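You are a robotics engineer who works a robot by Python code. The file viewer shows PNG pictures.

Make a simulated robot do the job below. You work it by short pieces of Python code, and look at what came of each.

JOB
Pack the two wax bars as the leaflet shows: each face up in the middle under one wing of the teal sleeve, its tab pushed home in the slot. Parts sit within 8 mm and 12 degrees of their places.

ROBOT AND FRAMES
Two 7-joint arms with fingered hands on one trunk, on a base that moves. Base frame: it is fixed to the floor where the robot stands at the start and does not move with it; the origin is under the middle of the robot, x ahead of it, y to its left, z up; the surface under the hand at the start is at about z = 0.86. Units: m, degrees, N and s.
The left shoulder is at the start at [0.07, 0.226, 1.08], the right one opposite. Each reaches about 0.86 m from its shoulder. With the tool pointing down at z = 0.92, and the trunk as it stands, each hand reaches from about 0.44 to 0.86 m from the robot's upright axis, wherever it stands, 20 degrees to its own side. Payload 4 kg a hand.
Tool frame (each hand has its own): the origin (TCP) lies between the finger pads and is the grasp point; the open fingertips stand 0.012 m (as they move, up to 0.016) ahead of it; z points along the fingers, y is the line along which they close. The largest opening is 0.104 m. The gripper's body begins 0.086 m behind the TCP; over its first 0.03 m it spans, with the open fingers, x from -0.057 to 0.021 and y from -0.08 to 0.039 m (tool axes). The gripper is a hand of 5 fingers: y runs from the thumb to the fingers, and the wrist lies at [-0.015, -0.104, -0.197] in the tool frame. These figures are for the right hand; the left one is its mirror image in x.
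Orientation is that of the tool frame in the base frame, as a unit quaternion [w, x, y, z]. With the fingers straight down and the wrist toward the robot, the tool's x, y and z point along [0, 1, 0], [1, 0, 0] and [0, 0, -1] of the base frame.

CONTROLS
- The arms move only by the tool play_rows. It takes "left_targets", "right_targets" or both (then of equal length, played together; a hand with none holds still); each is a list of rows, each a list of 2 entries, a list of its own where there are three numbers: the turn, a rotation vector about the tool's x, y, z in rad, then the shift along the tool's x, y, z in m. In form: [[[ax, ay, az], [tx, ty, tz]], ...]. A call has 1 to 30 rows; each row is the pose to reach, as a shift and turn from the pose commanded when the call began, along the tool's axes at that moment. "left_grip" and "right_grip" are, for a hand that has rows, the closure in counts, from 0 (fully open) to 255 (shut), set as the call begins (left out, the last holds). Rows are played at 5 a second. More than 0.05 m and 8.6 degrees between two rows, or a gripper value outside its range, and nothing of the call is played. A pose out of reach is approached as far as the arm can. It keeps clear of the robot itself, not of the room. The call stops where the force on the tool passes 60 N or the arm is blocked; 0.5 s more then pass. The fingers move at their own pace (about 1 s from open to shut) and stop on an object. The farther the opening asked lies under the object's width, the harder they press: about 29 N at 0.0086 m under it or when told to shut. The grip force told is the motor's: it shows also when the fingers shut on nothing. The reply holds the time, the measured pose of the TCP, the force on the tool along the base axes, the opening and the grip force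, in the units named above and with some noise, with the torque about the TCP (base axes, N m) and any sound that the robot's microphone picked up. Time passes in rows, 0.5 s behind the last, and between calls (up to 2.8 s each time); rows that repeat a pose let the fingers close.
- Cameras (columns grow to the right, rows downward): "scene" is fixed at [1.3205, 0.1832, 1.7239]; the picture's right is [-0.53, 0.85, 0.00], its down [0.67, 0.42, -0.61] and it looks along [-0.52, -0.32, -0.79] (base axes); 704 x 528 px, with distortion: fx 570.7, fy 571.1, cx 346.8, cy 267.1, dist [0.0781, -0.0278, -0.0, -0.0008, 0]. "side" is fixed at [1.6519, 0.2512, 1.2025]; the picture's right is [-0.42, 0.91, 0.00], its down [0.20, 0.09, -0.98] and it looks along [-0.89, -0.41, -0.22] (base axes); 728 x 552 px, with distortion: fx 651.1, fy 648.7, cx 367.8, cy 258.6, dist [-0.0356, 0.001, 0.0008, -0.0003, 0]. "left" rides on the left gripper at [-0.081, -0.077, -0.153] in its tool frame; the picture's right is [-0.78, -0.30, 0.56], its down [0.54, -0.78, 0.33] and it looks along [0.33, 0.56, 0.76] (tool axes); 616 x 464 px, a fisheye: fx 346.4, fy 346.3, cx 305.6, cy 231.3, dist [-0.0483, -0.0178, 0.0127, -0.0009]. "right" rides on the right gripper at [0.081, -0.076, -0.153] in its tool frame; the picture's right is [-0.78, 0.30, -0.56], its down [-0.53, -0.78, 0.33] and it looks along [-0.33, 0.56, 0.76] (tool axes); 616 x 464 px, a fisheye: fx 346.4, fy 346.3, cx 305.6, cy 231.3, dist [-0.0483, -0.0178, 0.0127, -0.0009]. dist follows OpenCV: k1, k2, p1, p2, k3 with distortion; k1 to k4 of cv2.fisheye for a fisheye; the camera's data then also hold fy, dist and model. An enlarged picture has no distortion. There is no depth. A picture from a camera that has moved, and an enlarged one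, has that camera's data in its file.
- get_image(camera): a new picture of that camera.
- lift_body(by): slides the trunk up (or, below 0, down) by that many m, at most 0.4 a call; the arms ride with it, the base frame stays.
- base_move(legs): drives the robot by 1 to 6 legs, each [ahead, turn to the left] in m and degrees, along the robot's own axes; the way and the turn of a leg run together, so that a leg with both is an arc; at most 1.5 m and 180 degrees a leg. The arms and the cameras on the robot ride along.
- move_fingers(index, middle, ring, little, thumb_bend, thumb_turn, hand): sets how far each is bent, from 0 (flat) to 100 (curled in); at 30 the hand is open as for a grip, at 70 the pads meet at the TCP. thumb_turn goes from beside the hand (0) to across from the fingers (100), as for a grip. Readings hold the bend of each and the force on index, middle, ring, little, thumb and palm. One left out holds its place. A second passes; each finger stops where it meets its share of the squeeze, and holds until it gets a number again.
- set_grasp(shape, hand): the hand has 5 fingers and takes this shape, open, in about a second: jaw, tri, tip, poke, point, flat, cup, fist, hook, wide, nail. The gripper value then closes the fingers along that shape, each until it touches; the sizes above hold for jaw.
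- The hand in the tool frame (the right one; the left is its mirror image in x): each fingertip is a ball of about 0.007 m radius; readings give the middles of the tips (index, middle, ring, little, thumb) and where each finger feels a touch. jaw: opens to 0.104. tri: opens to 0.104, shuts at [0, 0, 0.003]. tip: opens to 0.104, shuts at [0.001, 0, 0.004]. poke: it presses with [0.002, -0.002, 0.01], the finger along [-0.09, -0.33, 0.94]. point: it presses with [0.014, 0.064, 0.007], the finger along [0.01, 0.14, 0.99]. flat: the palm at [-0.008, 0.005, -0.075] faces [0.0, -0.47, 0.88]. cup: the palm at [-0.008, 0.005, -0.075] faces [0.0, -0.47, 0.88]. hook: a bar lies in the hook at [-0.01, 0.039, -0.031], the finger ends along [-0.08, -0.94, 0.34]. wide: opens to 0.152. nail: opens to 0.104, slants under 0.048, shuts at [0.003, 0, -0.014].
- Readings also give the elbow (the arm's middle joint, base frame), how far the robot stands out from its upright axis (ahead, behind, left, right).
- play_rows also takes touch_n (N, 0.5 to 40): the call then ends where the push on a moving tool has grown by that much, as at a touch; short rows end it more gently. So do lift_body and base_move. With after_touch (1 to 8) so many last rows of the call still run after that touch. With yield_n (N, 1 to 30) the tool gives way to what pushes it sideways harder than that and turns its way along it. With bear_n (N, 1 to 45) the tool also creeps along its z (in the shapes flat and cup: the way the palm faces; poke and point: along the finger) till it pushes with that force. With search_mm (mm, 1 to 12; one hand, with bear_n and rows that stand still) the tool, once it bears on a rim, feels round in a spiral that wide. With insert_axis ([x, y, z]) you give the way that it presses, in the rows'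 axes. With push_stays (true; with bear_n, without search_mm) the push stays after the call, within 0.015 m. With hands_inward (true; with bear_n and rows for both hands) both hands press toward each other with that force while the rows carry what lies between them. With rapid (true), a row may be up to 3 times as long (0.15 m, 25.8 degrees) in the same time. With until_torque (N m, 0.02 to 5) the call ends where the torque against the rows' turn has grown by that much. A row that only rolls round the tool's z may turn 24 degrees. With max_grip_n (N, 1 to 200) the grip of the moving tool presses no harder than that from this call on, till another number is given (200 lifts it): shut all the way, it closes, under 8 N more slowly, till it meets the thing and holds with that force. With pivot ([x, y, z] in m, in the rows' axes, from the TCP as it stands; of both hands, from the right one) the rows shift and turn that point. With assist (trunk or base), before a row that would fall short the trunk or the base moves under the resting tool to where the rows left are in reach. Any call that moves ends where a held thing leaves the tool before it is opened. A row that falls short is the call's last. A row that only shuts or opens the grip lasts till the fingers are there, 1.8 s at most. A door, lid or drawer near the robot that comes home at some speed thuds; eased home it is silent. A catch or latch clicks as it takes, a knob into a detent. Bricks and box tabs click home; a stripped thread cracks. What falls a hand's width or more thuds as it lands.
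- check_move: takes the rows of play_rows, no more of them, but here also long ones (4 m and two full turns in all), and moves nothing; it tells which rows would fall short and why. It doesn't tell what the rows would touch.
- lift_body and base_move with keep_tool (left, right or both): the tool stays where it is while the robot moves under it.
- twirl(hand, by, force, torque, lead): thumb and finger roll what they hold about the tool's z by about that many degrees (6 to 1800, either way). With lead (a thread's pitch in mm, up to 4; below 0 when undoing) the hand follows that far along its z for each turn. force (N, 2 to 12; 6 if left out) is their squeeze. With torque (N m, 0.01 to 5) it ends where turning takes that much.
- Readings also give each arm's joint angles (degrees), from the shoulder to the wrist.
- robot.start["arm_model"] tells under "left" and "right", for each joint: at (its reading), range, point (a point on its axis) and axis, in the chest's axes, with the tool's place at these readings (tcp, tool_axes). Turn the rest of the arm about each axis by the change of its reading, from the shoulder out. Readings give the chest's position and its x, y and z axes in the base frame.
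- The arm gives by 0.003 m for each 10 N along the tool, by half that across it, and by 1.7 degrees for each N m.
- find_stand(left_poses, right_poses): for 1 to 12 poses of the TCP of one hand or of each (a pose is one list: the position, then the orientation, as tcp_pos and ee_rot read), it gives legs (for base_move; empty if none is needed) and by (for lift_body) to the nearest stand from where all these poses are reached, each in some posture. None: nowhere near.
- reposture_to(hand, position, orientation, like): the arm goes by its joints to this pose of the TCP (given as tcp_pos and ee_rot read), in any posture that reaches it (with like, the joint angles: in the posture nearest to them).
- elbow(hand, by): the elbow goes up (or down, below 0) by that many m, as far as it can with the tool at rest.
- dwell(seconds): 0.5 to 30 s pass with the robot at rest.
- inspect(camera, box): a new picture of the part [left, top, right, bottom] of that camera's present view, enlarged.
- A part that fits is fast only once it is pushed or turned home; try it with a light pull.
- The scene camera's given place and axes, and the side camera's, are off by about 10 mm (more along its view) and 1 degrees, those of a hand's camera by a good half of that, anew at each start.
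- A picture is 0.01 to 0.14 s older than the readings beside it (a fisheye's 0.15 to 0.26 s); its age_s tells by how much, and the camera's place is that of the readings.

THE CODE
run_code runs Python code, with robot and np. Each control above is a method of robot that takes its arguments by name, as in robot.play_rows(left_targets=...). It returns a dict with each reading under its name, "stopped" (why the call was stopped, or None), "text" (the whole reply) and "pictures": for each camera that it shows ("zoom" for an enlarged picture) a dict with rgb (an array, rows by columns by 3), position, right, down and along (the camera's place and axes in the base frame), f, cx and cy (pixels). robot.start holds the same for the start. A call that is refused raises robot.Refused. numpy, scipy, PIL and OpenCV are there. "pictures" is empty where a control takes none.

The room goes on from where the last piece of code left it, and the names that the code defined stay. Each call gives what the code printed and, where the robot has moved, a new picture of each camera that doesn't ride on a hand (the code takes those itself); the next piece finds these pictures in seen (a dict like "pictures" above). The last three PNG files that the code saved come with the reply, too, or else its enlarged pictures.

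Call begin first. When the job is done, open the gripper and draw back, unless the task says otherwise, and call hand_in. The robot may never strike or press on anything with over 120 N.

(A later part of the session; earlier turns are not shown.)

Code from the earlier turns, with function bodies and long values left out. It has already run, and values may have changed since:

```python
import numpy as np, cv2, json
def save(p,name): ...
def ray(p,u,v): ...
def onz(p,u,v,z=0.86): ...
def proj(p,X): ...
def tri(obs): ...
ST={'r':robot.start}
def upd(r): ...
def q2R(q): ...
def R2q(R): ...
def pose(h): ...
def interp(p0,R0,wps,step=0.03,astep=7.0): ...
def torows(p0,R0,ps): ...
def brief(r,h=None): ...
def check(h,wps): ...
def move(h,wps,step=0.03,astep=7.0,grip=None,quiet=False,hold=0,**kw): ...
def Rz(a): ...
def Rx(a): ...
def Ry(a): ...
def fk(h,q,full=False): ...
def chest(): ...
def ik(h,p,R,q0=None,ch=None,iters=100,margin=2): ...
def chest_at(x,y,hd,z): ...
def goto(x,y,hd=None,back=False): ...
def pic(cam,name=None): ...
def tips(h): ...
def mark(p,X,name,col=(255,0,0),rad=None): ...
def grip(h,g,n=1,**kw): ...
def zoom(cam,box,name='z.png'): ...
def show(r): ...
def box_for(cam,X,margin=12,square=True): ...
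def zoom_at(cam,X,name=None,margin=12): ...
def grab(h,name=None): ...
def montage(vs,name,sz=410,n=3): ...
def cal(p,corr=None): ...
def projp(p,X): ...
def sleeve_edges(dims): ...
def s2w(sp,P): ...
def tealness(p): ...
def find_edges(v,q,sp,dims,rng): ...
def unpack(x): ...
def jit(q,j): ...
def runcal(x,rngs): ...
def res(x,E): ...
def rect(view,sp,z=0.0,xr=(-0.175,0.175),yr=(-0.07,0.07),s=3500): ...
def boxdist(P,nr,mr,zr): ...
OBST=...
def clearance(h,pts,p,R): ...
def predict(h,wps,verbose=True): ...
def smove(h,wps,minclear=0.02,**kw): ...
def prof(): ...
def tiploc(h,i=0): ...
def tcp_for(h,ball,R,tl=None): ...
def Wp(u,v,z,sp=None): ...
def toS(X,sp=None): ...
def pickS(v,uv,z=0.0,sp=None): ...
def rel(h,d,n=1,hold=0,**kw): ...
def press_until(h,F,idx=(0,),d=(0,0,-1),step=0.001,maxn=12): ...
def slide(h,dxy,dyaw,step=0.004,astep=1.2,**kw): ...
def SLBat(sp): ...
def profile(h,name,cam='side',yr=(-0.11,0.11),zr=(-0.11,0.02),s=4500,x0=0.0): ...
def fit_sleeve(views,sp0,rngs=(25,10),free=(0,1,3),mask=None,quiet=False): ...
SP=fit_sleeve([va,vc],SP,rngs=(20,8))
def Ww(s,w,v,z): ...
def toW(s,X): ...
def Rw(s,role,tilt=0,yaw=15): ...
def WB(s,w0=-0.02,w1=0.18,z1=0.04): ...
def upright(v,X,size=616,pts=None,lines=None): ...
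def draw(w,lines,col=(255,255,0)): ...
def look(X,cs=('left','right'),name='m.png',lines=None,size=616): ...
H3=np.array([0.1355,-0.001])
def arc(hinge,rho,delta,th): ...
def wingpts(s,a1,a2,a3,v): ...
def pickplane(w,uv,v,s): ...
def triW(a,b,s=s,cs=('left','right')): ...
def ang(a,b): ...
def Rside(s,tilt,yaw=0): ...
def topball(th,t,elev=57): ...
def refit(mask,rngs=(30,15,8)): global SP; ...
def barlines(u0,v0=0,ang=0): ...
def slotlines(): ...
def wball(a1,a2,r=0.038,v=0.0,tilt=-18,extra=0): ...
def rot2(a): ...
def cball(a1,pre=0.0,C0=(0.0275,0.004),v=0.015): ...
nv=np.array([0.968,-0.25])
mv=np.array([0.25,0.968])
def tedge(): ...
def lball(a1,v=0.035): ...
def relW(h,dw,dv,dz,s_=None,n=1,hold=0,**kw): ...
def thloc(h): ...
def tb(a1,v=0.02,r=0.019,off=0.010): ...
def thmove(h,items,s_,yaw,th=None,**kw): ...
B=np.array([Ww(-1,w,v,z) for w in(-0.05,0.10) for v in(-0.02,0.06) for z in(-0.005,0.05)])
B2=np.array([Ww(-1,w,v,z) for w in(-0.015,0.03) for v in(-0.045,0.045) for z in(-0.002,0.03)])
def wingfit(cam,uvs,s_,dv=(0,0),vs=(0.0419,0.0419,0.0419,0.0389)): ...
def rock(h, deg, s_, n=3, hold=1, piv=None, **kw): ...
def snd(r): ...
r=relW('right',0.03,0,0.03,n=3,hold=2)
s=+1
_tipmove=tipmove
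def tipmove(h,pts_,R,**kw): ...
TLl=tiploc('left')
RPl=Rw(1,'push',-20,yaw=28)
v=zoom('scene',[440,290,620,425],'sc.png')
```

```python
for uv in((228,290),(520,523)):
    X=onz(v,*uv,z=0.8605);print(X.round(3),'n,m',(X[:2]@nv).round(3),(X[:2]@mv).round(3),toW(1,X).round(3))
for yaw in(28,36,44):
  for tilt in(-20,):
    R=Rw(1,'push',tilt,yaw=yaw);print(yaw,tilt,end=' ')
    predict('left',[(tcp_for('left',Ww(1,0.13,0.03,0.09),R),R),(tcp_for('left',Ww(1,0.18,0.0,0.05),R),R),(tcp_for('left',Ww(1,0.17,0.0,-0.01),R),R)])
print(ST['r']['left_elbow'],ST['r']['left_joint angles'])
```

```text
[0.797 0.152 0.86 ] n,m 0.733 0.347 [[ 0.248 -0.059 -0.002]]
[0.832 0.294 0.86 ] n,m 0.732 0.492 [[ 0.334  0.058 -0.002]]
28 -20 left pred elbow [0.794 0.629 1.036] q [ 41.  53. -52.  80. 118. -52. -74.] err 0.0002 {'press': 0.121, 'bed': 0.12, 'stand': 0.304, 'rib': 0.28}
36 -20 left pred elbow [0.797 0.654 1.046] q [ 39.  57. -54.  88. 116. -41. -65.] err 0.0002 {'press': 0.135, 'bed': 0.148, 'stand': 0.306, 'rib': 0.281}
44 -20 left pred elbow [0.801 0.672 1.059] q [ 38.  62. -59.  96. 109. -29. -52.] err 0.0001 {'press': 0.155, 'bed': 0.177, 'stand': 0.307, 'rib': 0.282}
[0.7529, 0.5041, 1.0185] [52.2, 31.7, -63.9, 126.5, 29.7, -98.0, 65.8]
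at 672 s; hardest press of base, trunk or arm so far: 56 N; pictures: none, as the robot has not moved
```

```python
def armclear(h):
    q=np.array(ST['r'][h+'_joint angles']);p,R=pose(h)
    w,_=predict(h,[(p,R)],verbose=False);print(h,'elbow',ST['r'][h+'_elbow'],'q',q,{k:round(float(x),3) for k,x in w.items()})
R1=Rw(1,'push',-12,yaw=62)
tipmove('left',[(0.12,0.03,0.09)],R1,step=0.02,astep=5);armclear('left')
RPl=Rw(1,'push',-25,yaw=32)
tipmove('left',[(0.18,0.005,0.06)],RPl,step=0.015,astep=4);armclear('left')
r=upd(robot.set_grasp(shape='point',hand='right'))
RH=Rside(1,0,yaw=-12)
predict('right',[(tcp_for('right',Ww(1,0.0,0.03,0.10),Rside(1,-5,yaw=-45)),Rside(1,-5,yaw=-45)),(tcp_for('right',Ww(1,0.108,0.0,0.06),RH),RH),(tcp_for('right',Ww(1,0.108,0.0,0.007),RH),RH)])
```

```text
left tip [0.1185 0.0302 0.0907] F [0.0, -0.7, 0.3] ff [0.1, 0.0, 0.0, 0.0, 0.0, 0.1]  []
left elbow [0.8069, 0.6739, 1.0853] q [ 44.1  64.5 -55.5 127.1  50.1 -49.   27.3] {'press': 0.22, 'bed': 0.279, 'stand': 0.374, 'rib': 0.348}
left tip [0.1807 0.0065 0.0591] F [0.1, 0.1, 0.4] ff [0.0, 0.1, 0.1, 0.0, 0.1, 0.1]  []
left elbow [0.7951, 0.6623, 1.0584] q [ 39.4  59.9 -49.3  88.8 124.  -47.5 -70.6] {'press': 0.122, 'bed': 0.136, 'stand': 0.386, 'rib': 0.352}
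right pred elbow [0.258 0.12  1.091] q [ 73.   6. -95.  99.  35. -87.  92.] err 0.0001 {'press': 0.411, 'bed': 0.392, 'stand': 0.124, 'rib': 0.137}
at 678 s; hardest press of base, trunk or arm so far: 56 N; pictures: scene, side
```

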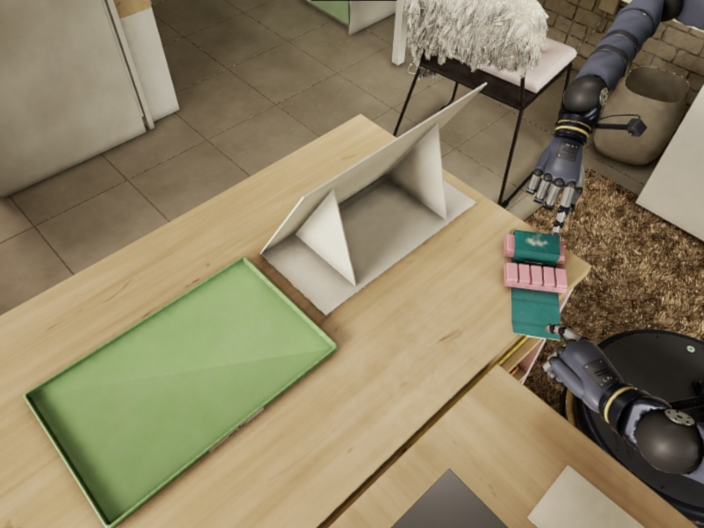

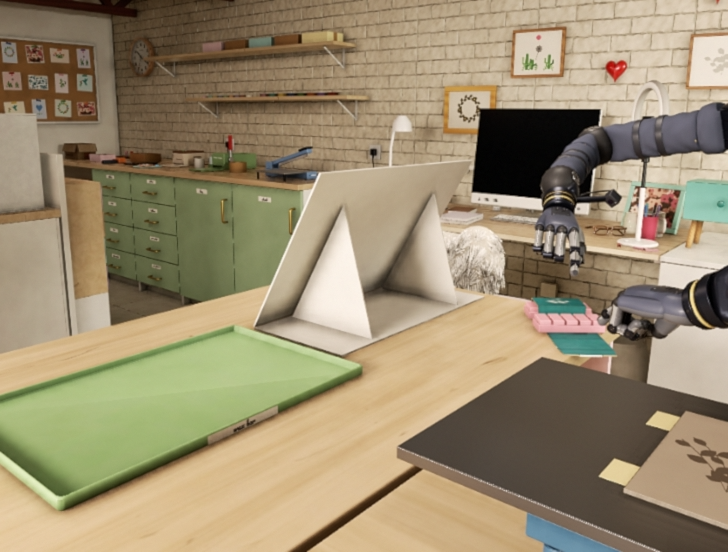

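```python
RH=Rside(1,0,yaw=-15)
tipmove('left',[(0.19,0.002,0.02),(0.178,0.0,-0.010)],RPl,step=0.012);armclear('left')
tipmove('right',[(0.0,0.02,0.09)],Rside(1,-8,yaw=-48),step=0.02,astep=5)
tipmove('right',[(0.105,-0.003,0.06)],RH,step=0.02,astep=5);armclear('right')
tipmove('right',[(0.108,-0.003,0.013)],RH,step=0.01,hold=1)
B3=np.array([Ww(1,w,v,z) for w in(0.08,0.19) for v in(-0.045,0.045) for z in(-0.015,0.04)])
look(B3,cs=('left','right'),name='m.png',lines=[wingpts(1,0,0,0,0.0419),wingpts(1,0,0,0,-0.0419)])
look(B3,cs=('scene','side'),name='m2.png',lines=[wingpts(1,0,0,0,0.0419),wingpts(1,0,0,0,-0.0419)])
print(toW(1,tips('right')).round(3),toW(1,tips('left')).round(3))
```

```text
left tip [ 0.1784 -0.0026 -0.0077] F [-0.6, -0.8, 0.1] ff [0.0, 0.0, 0.1, 0.0, 0.1, 0.0]  []
left elbow [0.7832, 0.6405, 1.0305] q [ 35.3  53.5 -49.5  79.7 124.9 -47.2 -80.1] {'press': 0.125, 'bed': 0.124, 'stand': 0.377, 'rib': 0.342}
right tip [-0.0001  0.0191  0.0901] F [0.5, -0.2, 0.6] ff [0.0, 0.0, 0.0, 0.0, 0.0, 0.0]  []
right tip [ 0.1048 -0.0008  0.0591] F [-0.2, 0.1, -0.1] ff [0.1, 0.1, 0.0, 0.0, 0.0, 0.1]  []
right elbow [0.2412, 0.1119, 1.1047] q [ 75.1   8.5 -89.  101.6  38.4 -88.4  85.2] {'press': 0.421, 'bed': 0.407, 'stand': 0.2, 'rib': 0.235}
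right tip [ 0.109  -0.005   0.0148] F [-0.4, -0.1, 0.0] ff [0.1, 0.1, 0.1, 0.0, 0.0, 0.1]  []
[[ 0.109 -0.005  0.015]
 [ 0.069  0.055  0.073]
 [ 0.053  0.054  0.077]
 [ 0.041  0.052  0.082]
 [ 0.105  0.027  0.042]] [[ 0.178 -0.002 -0.009]
 [ 0.265  0.024  0.016]
 [ 0.276  0.014  0.019]
 [ 0.284  0.005  0.022]
 [ 0.21   0.023  0.003]]
at 687 s; hardest press of base, trunk or arm so far: 56 N; pictures: scene, side, m.png, m2.png
```

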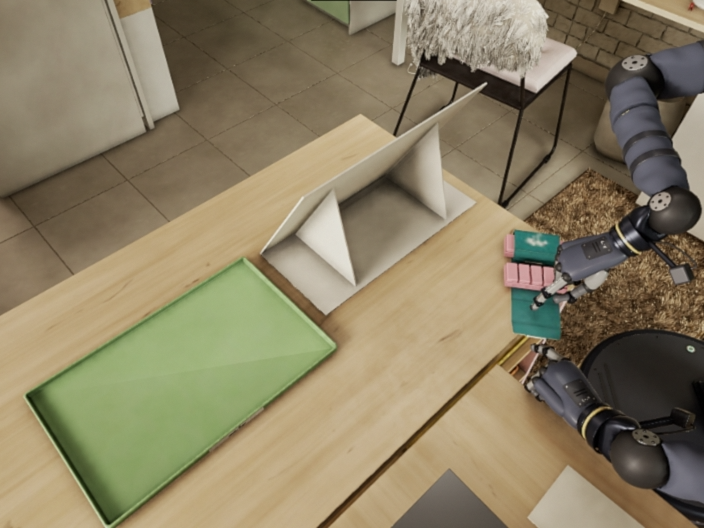

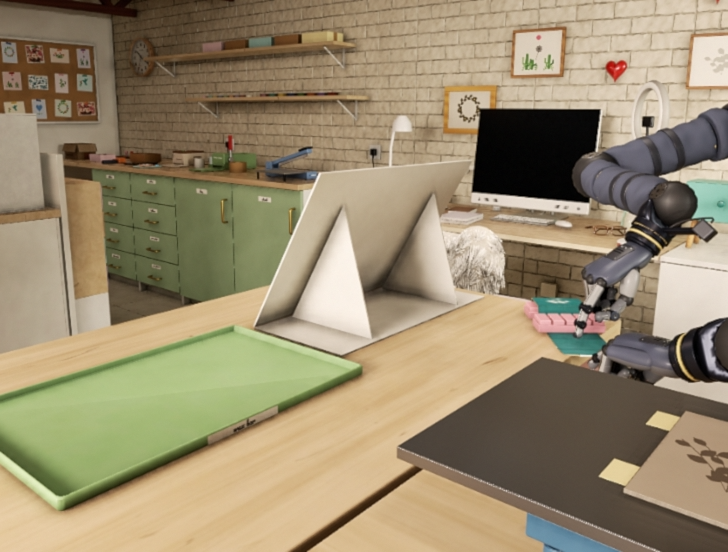

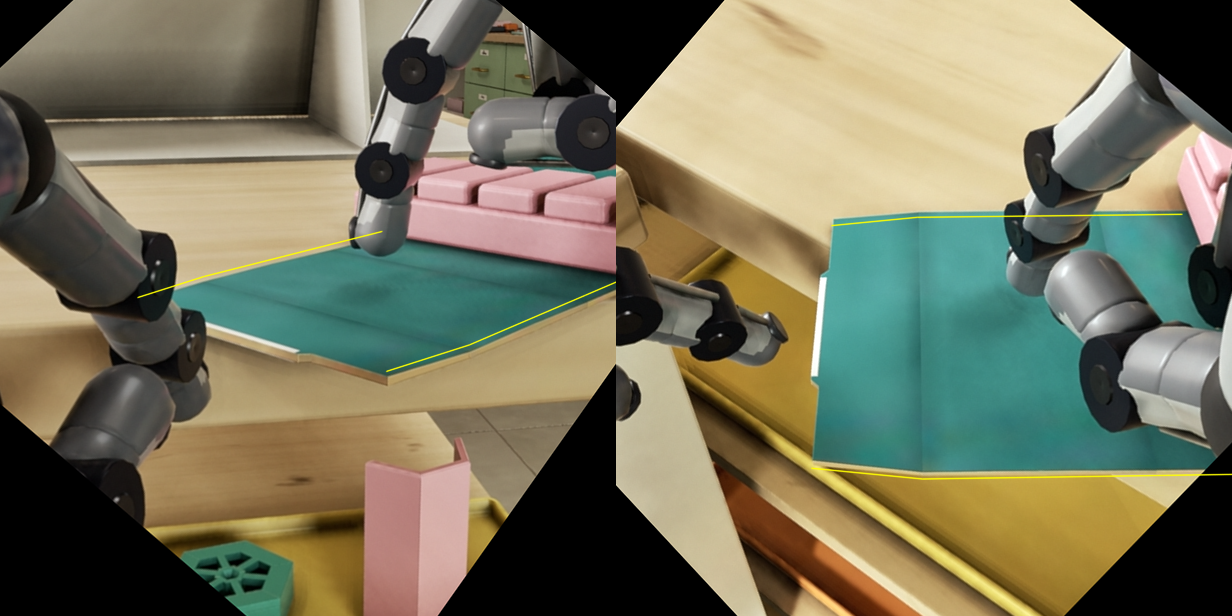

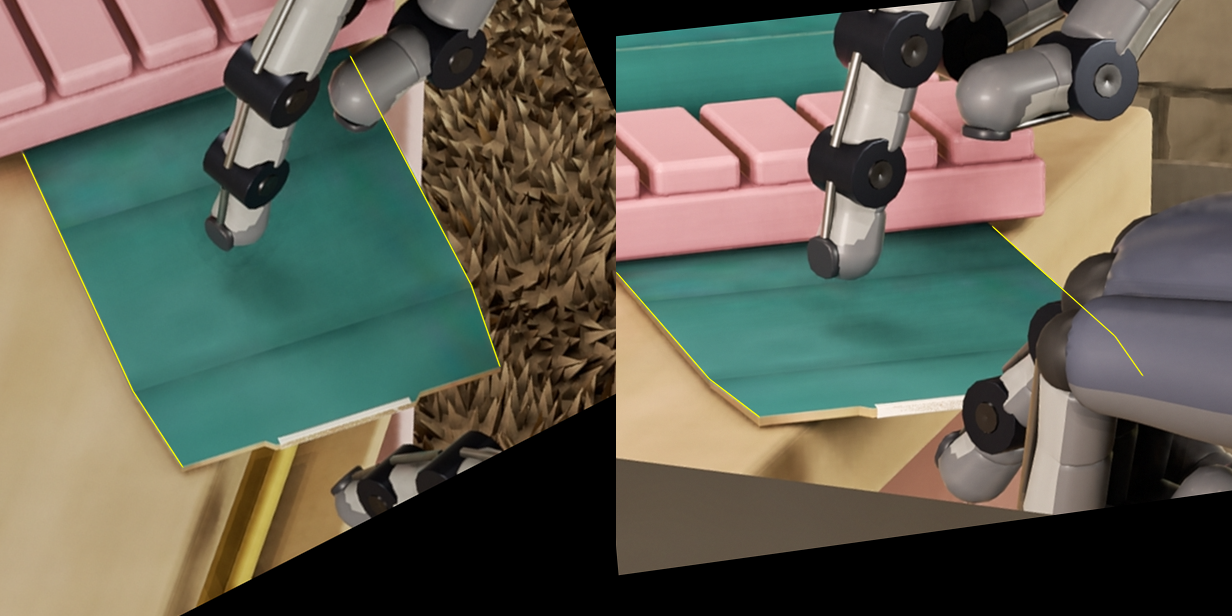

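```python
relW('right',-0.002,0.002,-0.006,n=2)
r=press_until('right',7.0)
print(toW(1,tips('right')[0]).round(4))
def fball(a,Hh=H3,v=0.0,L=0.0265,r=0.0205):
    K=Hh+rot2(a)@np.array([L,-0.002])+np.array([0.0030,-0.0066])
    Wl=Hh+rot2(a)@np.array([r,-0.0093])
    t=np.clip((a-15)/(50-15),0,1)
    b=K*(1-t)+Wl*t
    return (b[0],v,b[1])
TLl=tiploc('left');print(TLl,H3)
tipmove('left',[(0.166,0.0,-0.011)]+[fball(a) for a in(0,8,16,24,32,40,48,56,62)],RPl,tl=TLl,step=0.0025,hold=1)
print(ST['r']['right_finger forces'])
look(B3,cs=('left','right'),name='m.png',lines=[wingpts(1,0,0,60,0.0419),wingpts(1,0,0,60,-0.0419)])
```

```text
right tip [ 0.106  -0.0034  0.0088] ff [0.0, 0.1, 0.1, 0.0, 0.0, 0.1] F [0.6, 0.4, 0.4]  {}
press 9 [0.5965, 0.1915, 0.867] [7.0, 0.0, 0.1, 0.0, 0.0, 0.0] [-1.8, 0.7, 7.7] None
[[ 0.1074 -0.0041  0.0054]]
[-0.0141  0.0618  0.0008] [ 0.1355 -0.001 ]
left tip [ 0.1543 -0.0006  0.0138] F [1.8, 0.4, -1.8] ff [1.2, 0.0, 0.0, 0.1, 0.0, 0.0]  []
[7.8, 0.0, 0.0, 0.1, 0.1, 0.0]
at 698 s; hardest press of base, trunk or arm so far: 56 N; pictures: scene, side, m.png
```

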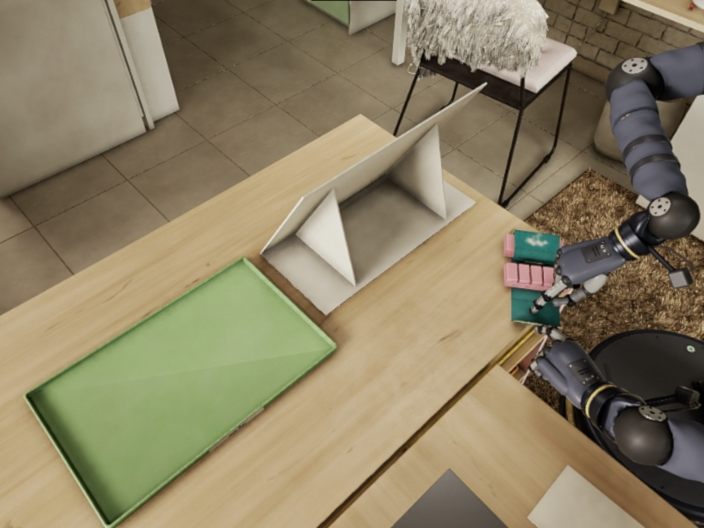

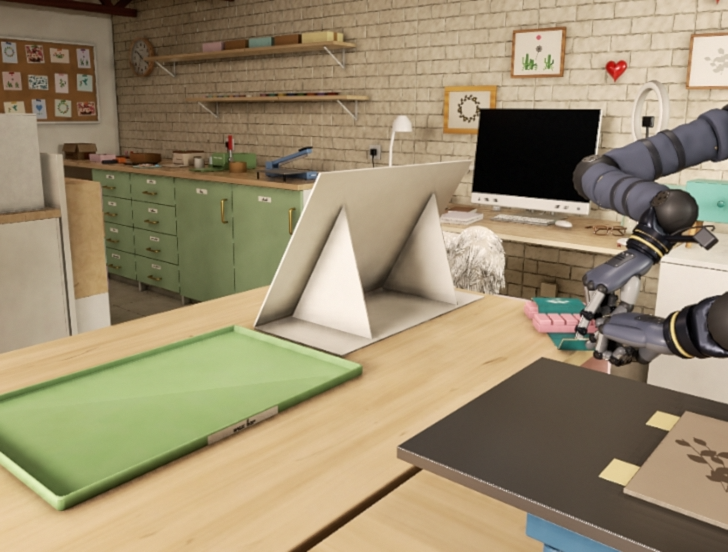

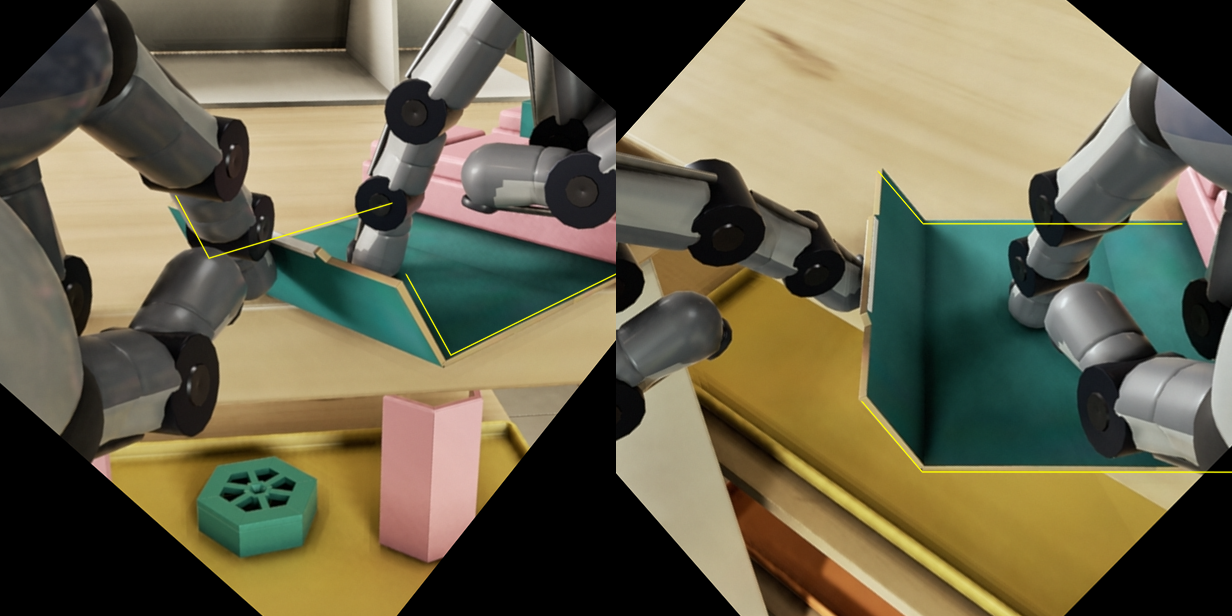

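```python
tipmove('left',[fball(a) for a in(70,78,86,94,102,110,117,123)],RPl,tl=TLl,step=0.0025,hold=1)
print(ST['r']['right_finger forces'])
B3=np.array([Ww(1,w,v,z) for w in(0.09,0.16) for v in(-0.045,0.045) for z in(-0.005,0.035)])
look(B3,cs=('left','right'),name='m.png',lines=[wingpts(1,0,0,123,0.0419),wingpts(1,0,0,123,-0.0419)])
look(B3,cs=('scene','side'),name='m2.png',lines=[wingpts(1,0,0,123,0.0419),wingpts(1,0,0,123,-0.0419)])
```

```text
left tip [0.1343 0.0001 0.0212] F [2.3, 0.0, 0.5] ff [1.9, 0.0, 0.1, 0.0, 0.1, 0.0]  []
[7.4, 0.0, 0.0, 0.0, 0.0, 0.0]
at 701 s; hardest press of base, trunk or arm so far: 56 N; pictures: scene, side, m.png, m2.png
```

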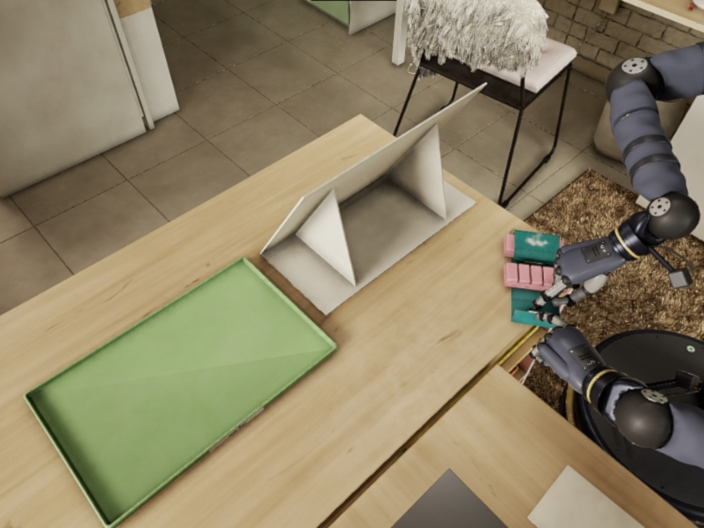

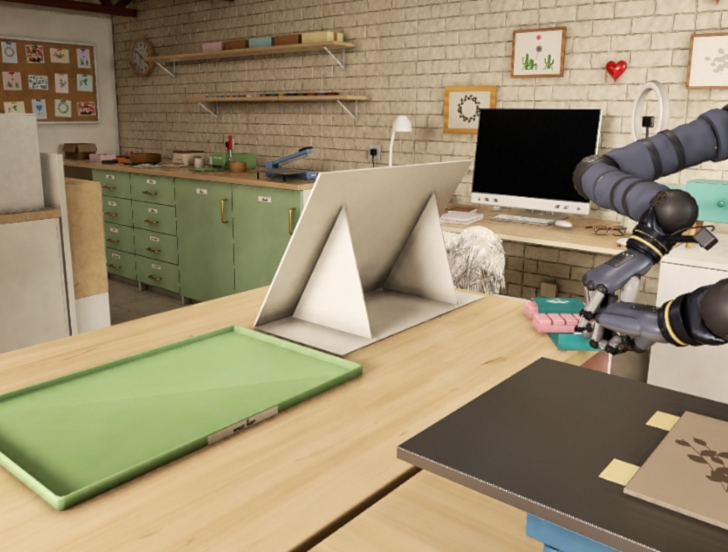

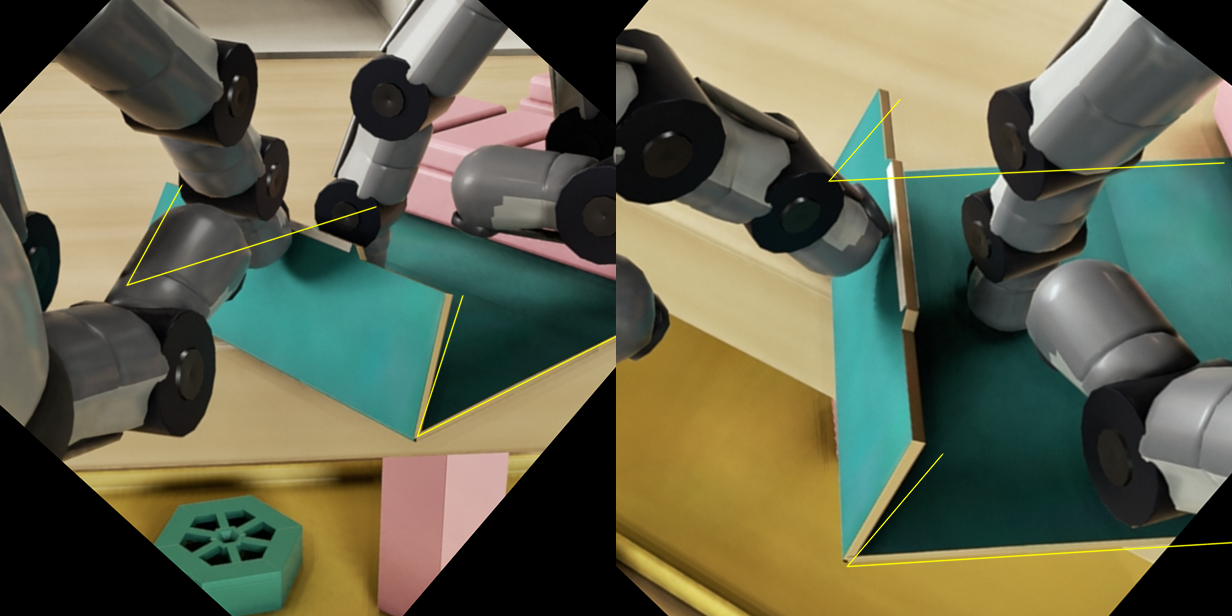

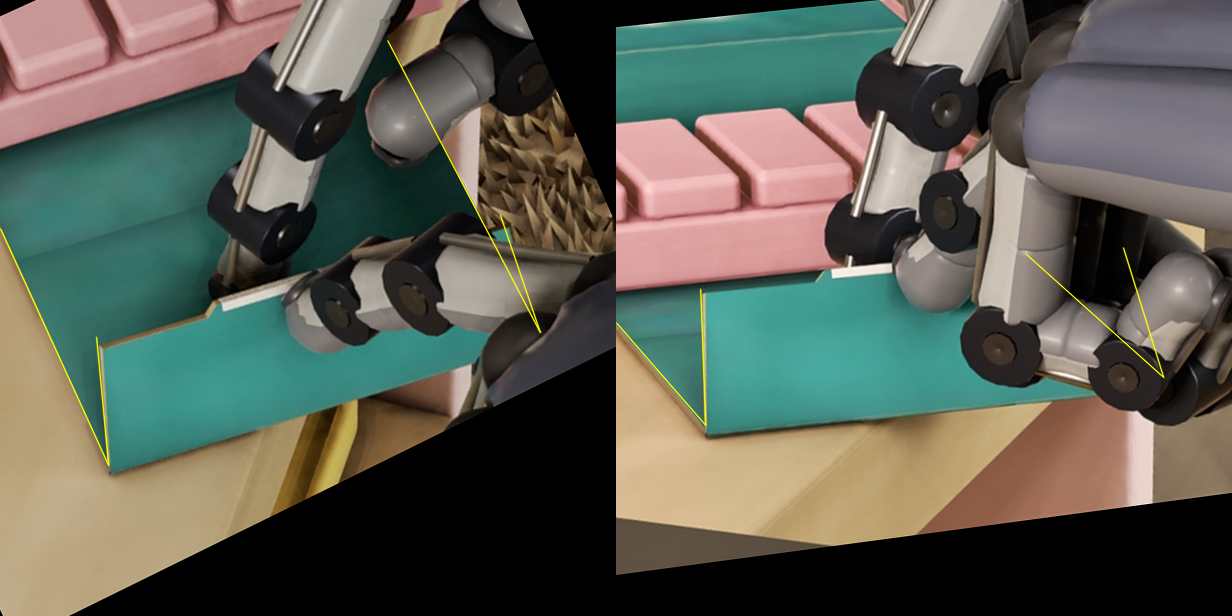

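```python
relW('left',-0.0019,0,-0.0012,n=2,hold=1)
tipmove('left',[(0.140,0,0.022),(0.150,0,0.021),(0.165,0.0,0.018)],RPl,tl=TLl,step=0.003,hold=2)
look(B3,cs=('left','right'),name='m.png',lines=[wingpts(1,0,0,86,0.0419),wingpts(1,0,0,86,-0.0419)])
```

```text
left tip [0.1325 0.0016 0.0196] ff [1.9, 0.1, 0.1, 0.1, 0.0, 0.0] F [0.8, 1.7, 0.7]  {}
left tip [ 0.1635 -0.0013  0.0191] F [0.3, -0.2, 0.1] ff [0.1, 0.0, 0.1, 0.1, 0.1, 0.0]  []
at 706 s; hardest press of base, trunk or arm so far: 56 N; pictures: scene, side, m.png
```

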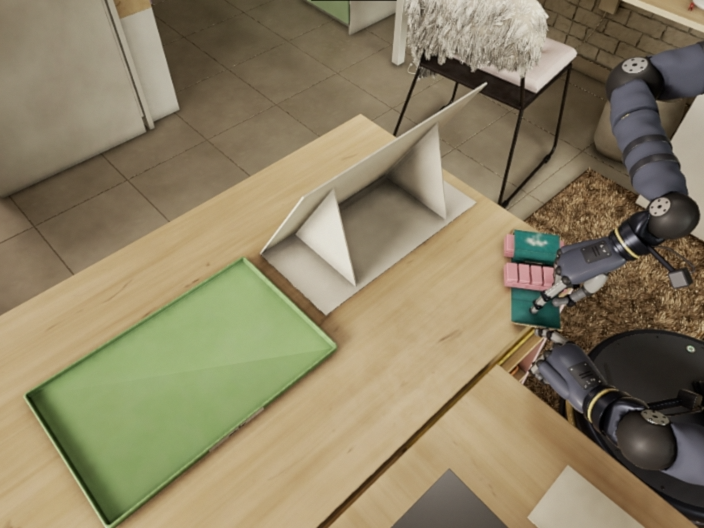

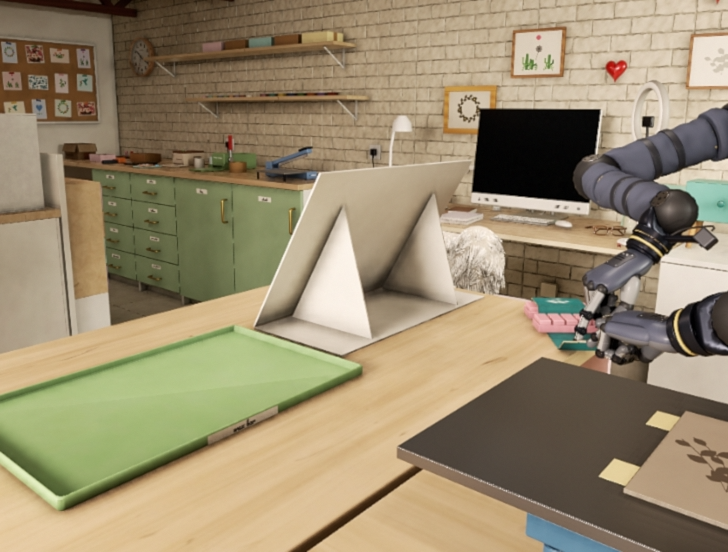

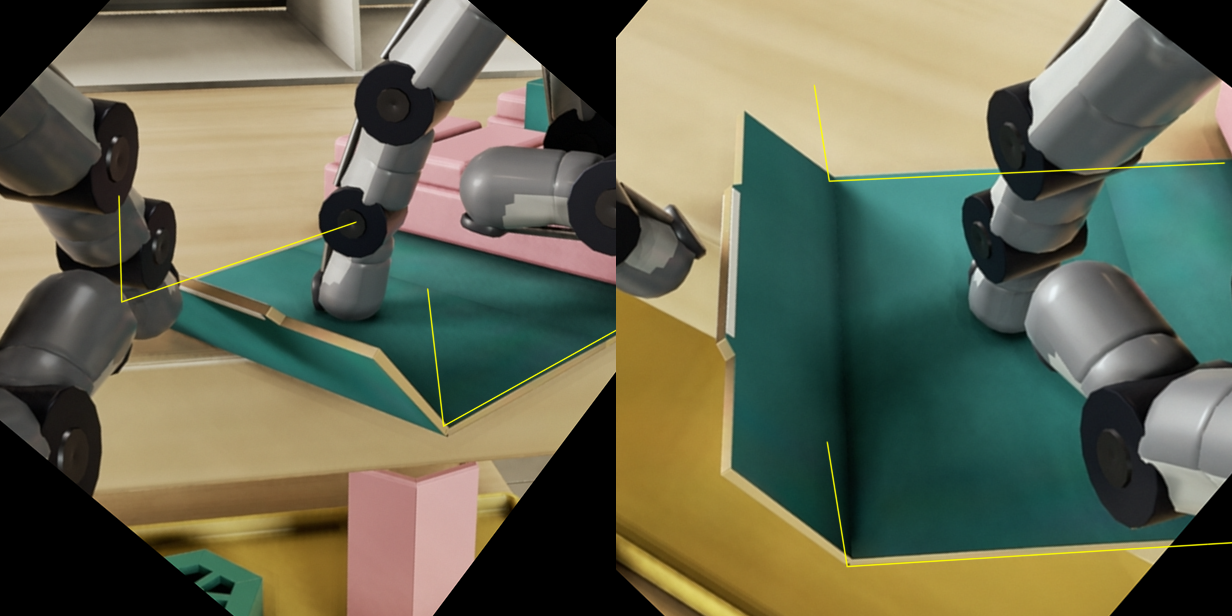

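```python
def fb2(a,r=0.0175,off=0.0093,v=0.0):
    b=np.array([0.1355,0])+rot2(a)@np.array([r,-off]);return (b[0],v,b[1])
tipmove('left',[(0.165,0,0.010),fb2(48)],RPl,tl=TLl,step=0.003)
for a in(65,80,95):
    tipmove('left',[fb2(a-7),fb2(a)],RPl,tl=TLl,step=0.0025,hold=2)
look(B3,cs=('left','right'),name='m.png',lines=[wingpts(1,0,0,95,0.0419),wingpts(1,0,0,95,-0.0419)])
tipmove('left',[(0.150,0,0.015),(0.160,0,0.010),(0.170,0,0.008)],RPl,tl=TLl,step=0.003,hold=2)
look(B3,cs=('left','right'),name='m2.png',lines=[wingpts(1,0,0,70,0.0419),wingpts(1,0,0,70,-0.0419)])
```

```text
left tip [ 0.1536 -0.0024  0.0078] F [-0.2, -1.0, -0.4] ff [0.0, 0.0, 0.1, 0.0, 0.1, 0.1]  []
left tip [0.1525 0.001  0.0129] F [0.2, 0.7, -0.1] ff [0.3, 0.1, 0.0, 0.0, 0.1, 0.0]  []
left tip [ 0.149  -0.0006  0.0144] F [-0.2, 0.3, -0.3] ff [0.7, 0.0, 0.0, 0.0, 0.0, 0.1]  []
left tip [0.1433 0.0007 0.0188] F [0.4, 0.4, 0.2] ff [1.2, 0.0, 0.1, 0.0, 0.1, 0.1]  []
left tip [0.1684 0.0007 0.0082] F [0.2, -0.1, 0.5] ff [0.0, 0.1, 0.1, 0.1, 0.0, 0.0]  []
at 715 s; hardest press of base, trunk or arm so far: 56 N; pictures: scene, side, m.png, m2.png
```

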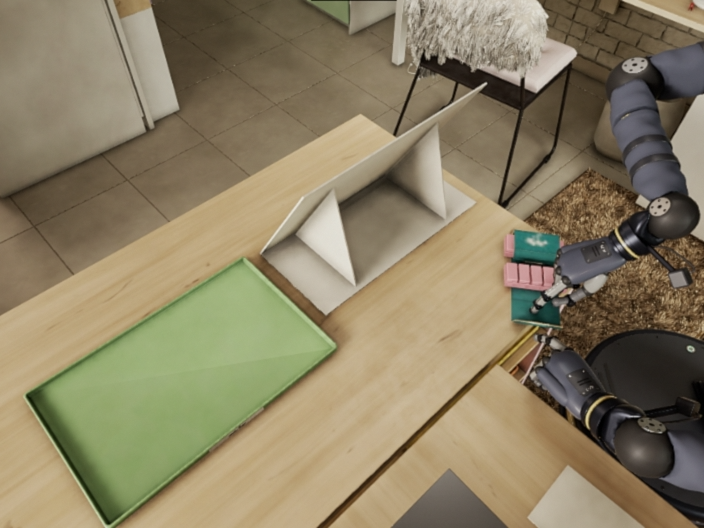

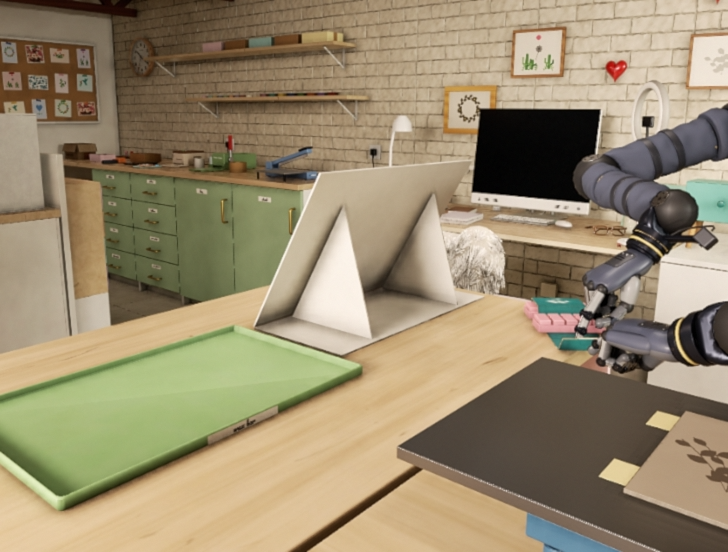

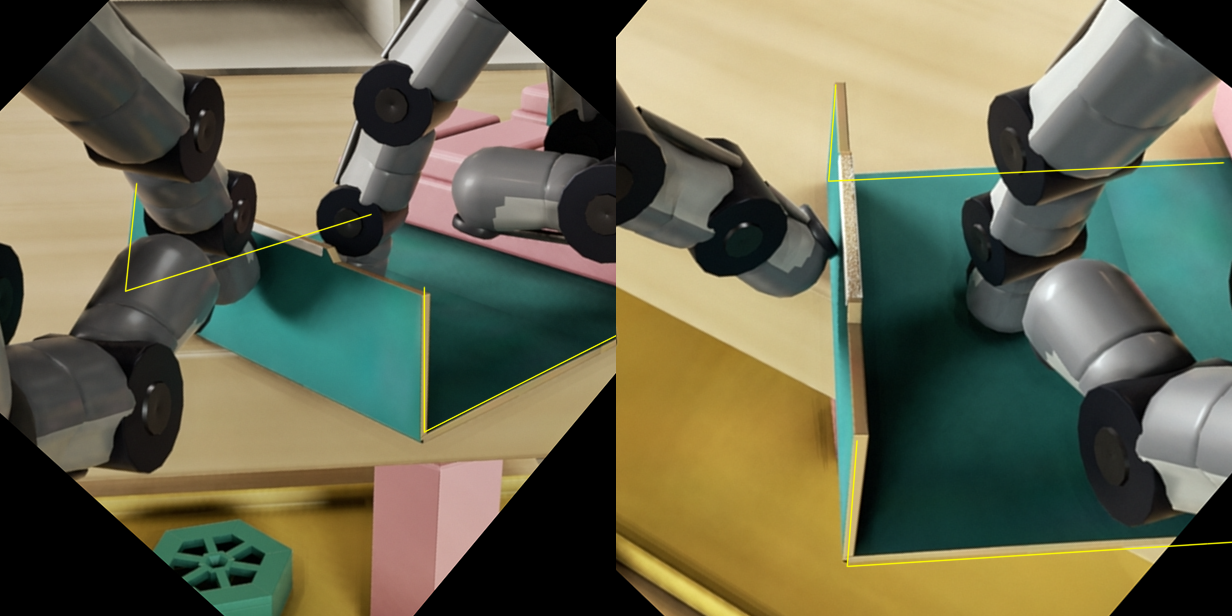

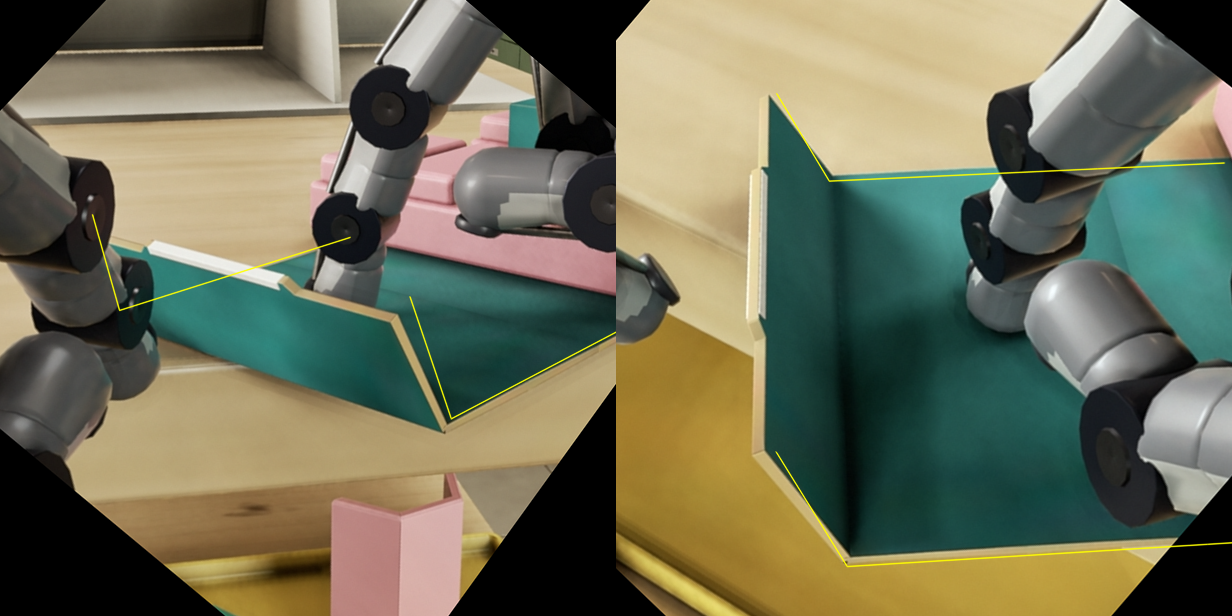

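```python
tipmove('left',[(0.160,0,0.010),fb2(62)]+[fb2(a) for a in(70,80,90,100,108,115,121)],RPl,tl=TLl,step=0.0025,hold=2)
look(B3,cs=('left','right'),name='m.png',lines=[wingpts(1,0,0,121,0.0419),wingpts(1,0,0,121,-0.0419)])
```

```text
left tip [ 0.1351 -0.0014  0.0216] F [0.9, 0.5, -0.3] ff [1.1, 0.0, 0.0, 0.0, 0.0, 0.1]  []
at 719 s; hardest press of base, trunk or arm so far: 56 N; pictures: scene, side, m.png
```

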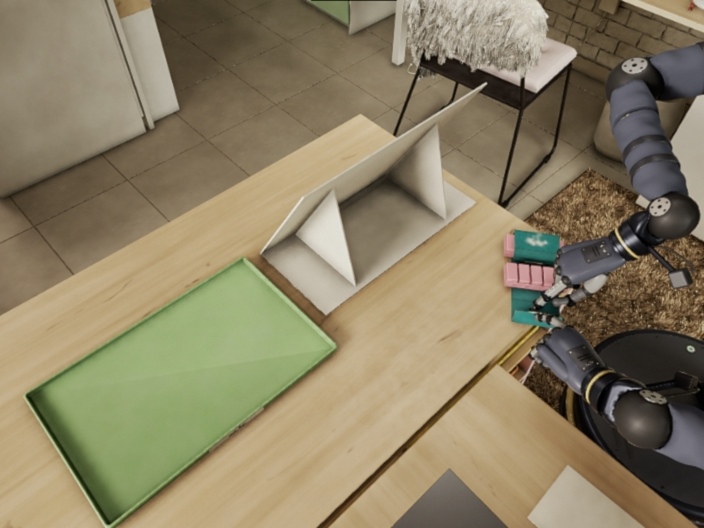

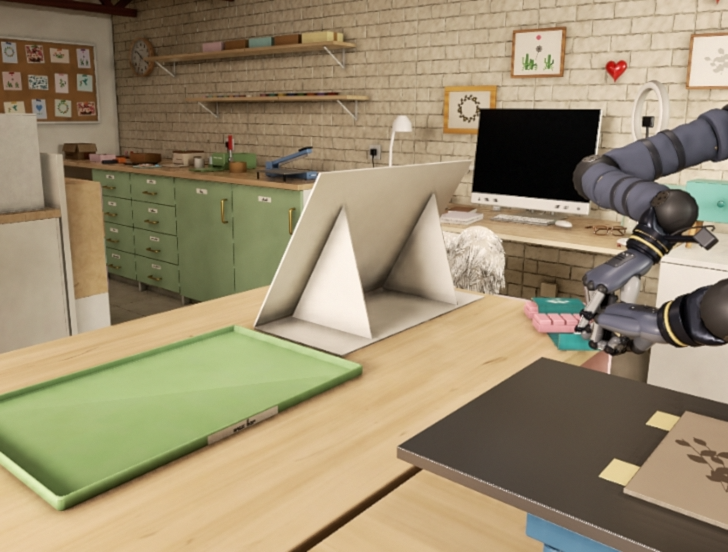

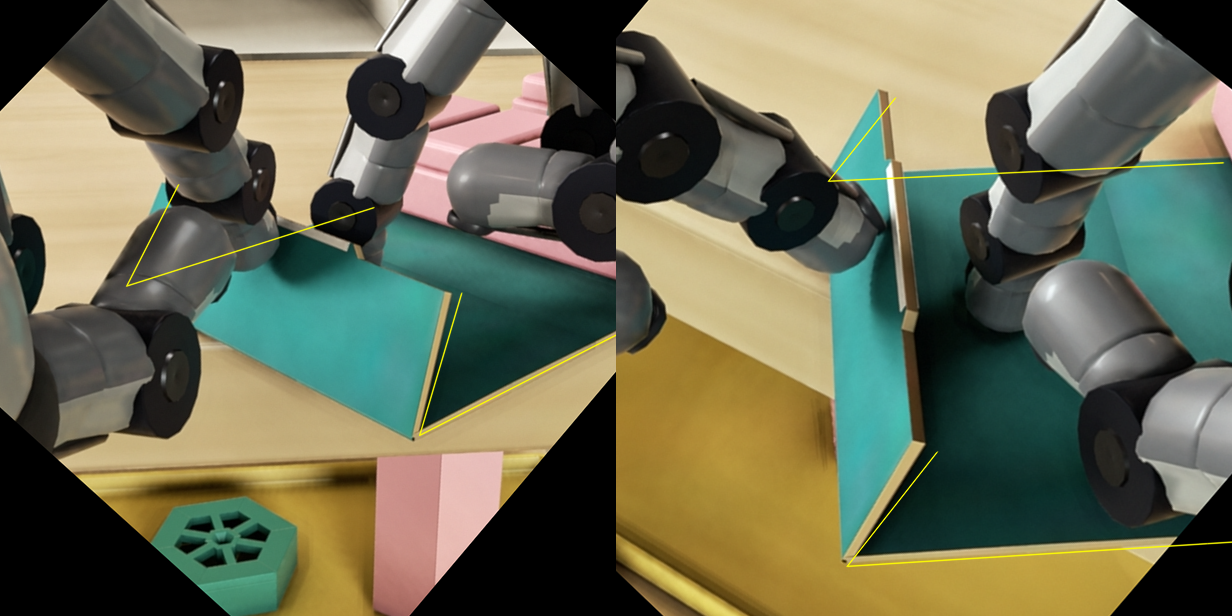

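```python
relW('left',-0.0016,0,-0.0012,n=2,hold=2)
relW('left',0.007,0,-0.001,n=4)
relW('left',0.009,0,-0.004,n=4)
relW('left',0.012,0,-0.006,n=4,hold=2)
look(B3,cs=('left','right'),name='m.png',lines=[wingpts(1,0,0,86,0.0419),wingpts(1,0,0,86,-0.0419)])
```

```text
left tip [ 0.1353 -0.0022  0.022 ] ff [1.0, 0.0, 0.1, 0.1, 0.1, 0.1] F [0.1, -0.4, 1.5]  {}
left tip [ 0.1411 -0.0017  0.019 ] ff [0.5, 0.0, 0.1, 0.1, 0.1, 0.0] F [0.3, 1.0, -1.1]  {}
left tip [ 0.1482 -0.0017  0.0148] ff [0.0, 0.1, 0.0, 0.0, 0.1, 0.1] F [0.8, 0.7, 0.3]  {}
left tip [ 0.161  -0.0024  0.0085] ff [0.0, 0.0, 0.0, 0.0, 0.0, 0.0] F [0.4, -0.1, -0.3]  {}
at 724 s; hardest press of base, trunk or arm so far: 56 N; pictures: scene, side, m.png
```

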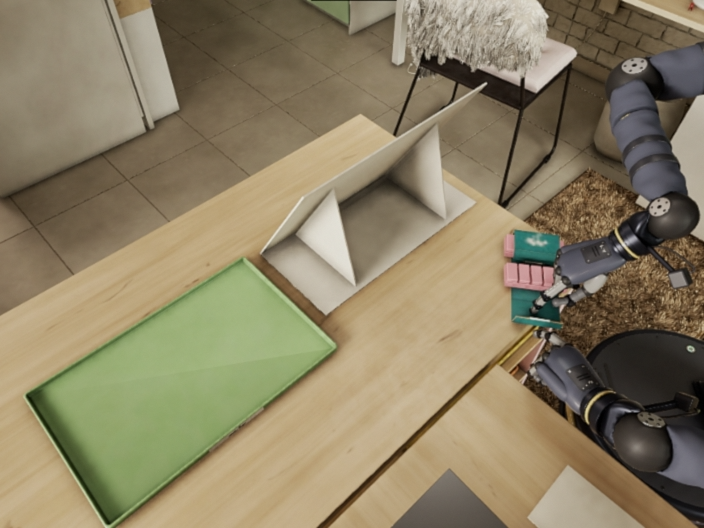

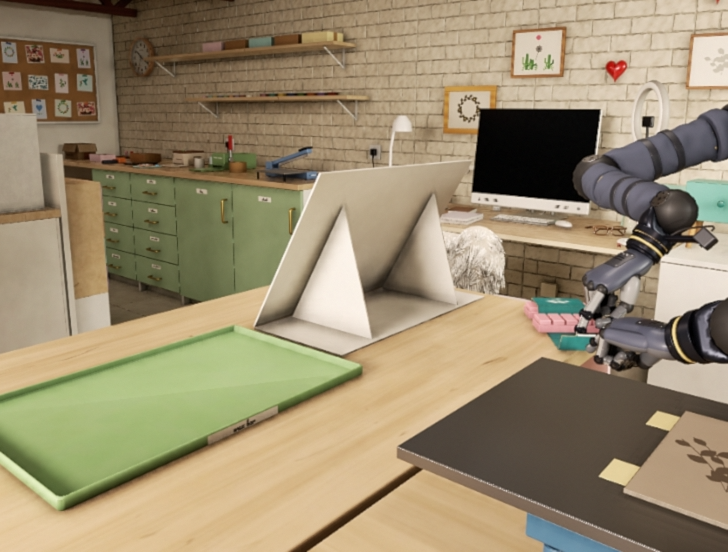

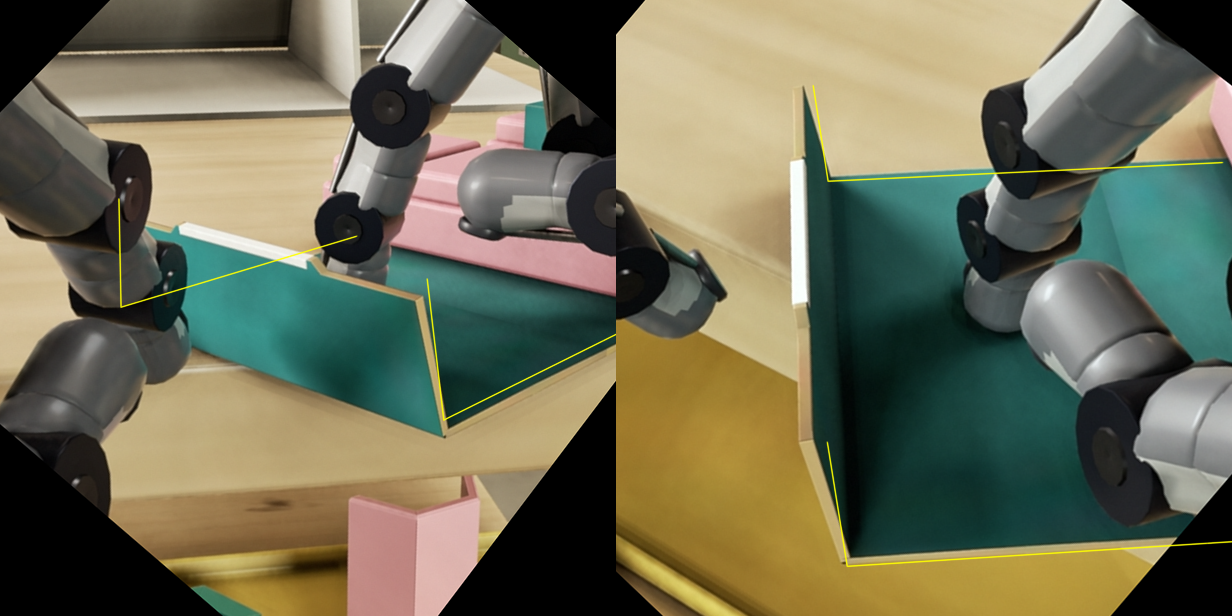

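```python
rel('right',(0,0,0.004),n=2); relW('right',-0.004,0,0.02,n=3)
va,vc=refit(lambda P:(P[0]>-0.06)&(P[0]<0.13)) if False else (None,None)
RH2=Rside(1,-28,yaw=-6)
predict('right',[(tcp_for('right',Ww(1,0.069,0.036,0.04),RH2),RH2),(tcp_for('right',Ww(1,0.069,0.036,0.007),RH2),RH2)])
for t_,y_ in((-20,-10),(-28,-15),(-20,-20)):
    R=Rside(1,t_,yaw=y_);predict('right',[(tcp_for('right',Ww(1,0.069,0.036,0.04),R),R),(tcp_for('right',Ww(1,0.069,0.036,0.007),R),R)])
print([ (j['range']) for j in robot.start['arm_model']['right']['joints']] if 'joints' in robot.start['arm_model']['right'] else robot.start['arm_model']['right'].keys())
```

```text
right tip [ 0.1026 -0.0019  0.0246] ff [0.0, 0.0, 0.0, 0.0, 0.0, 0.0] F [-0.4, -0.4, 0.8]  {}
right pred elbow [0.258 0.141 1.045] q [  65.    4. -112.  107.   -1. -105.  112.] err 0.0000 {'press': 0.428, 'bed': 0.413, 'stand': 0.21, 'rib': 0.236}
right pred elbow [0.238 0.125 1.057] q [  67.    8. -107.  112.    7.  -99.  107.] err 0.0000 {'press': 0.432, 'bed': 0.417, 'stand': 0.211, 'rib': 0.235}
right pred elbow [0.224 0.123 1.048] q [  66.   11. -112.  112.   -6.  -96.  108.] err 0.0000 {'press': 0.434, 'bed': 0.419, 'stand': 0.211, 'rib': 0.233}
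right pred elbow [0.2   0.109 1.061] q [  68.   16. -107.  116.    3.  -88.  100.] err 0.0000 {'press': 0.44, 'bed': 0.423, 'stand': 0.211, 'rib': 0.231}
dict_keys(['at', 'range', 'point', 'axis', 'slides', 'tcp', 'tool_axes'])
at 726 s; hardest press of base, trunk or arm so far: 56 N; pictures: scene, side
```

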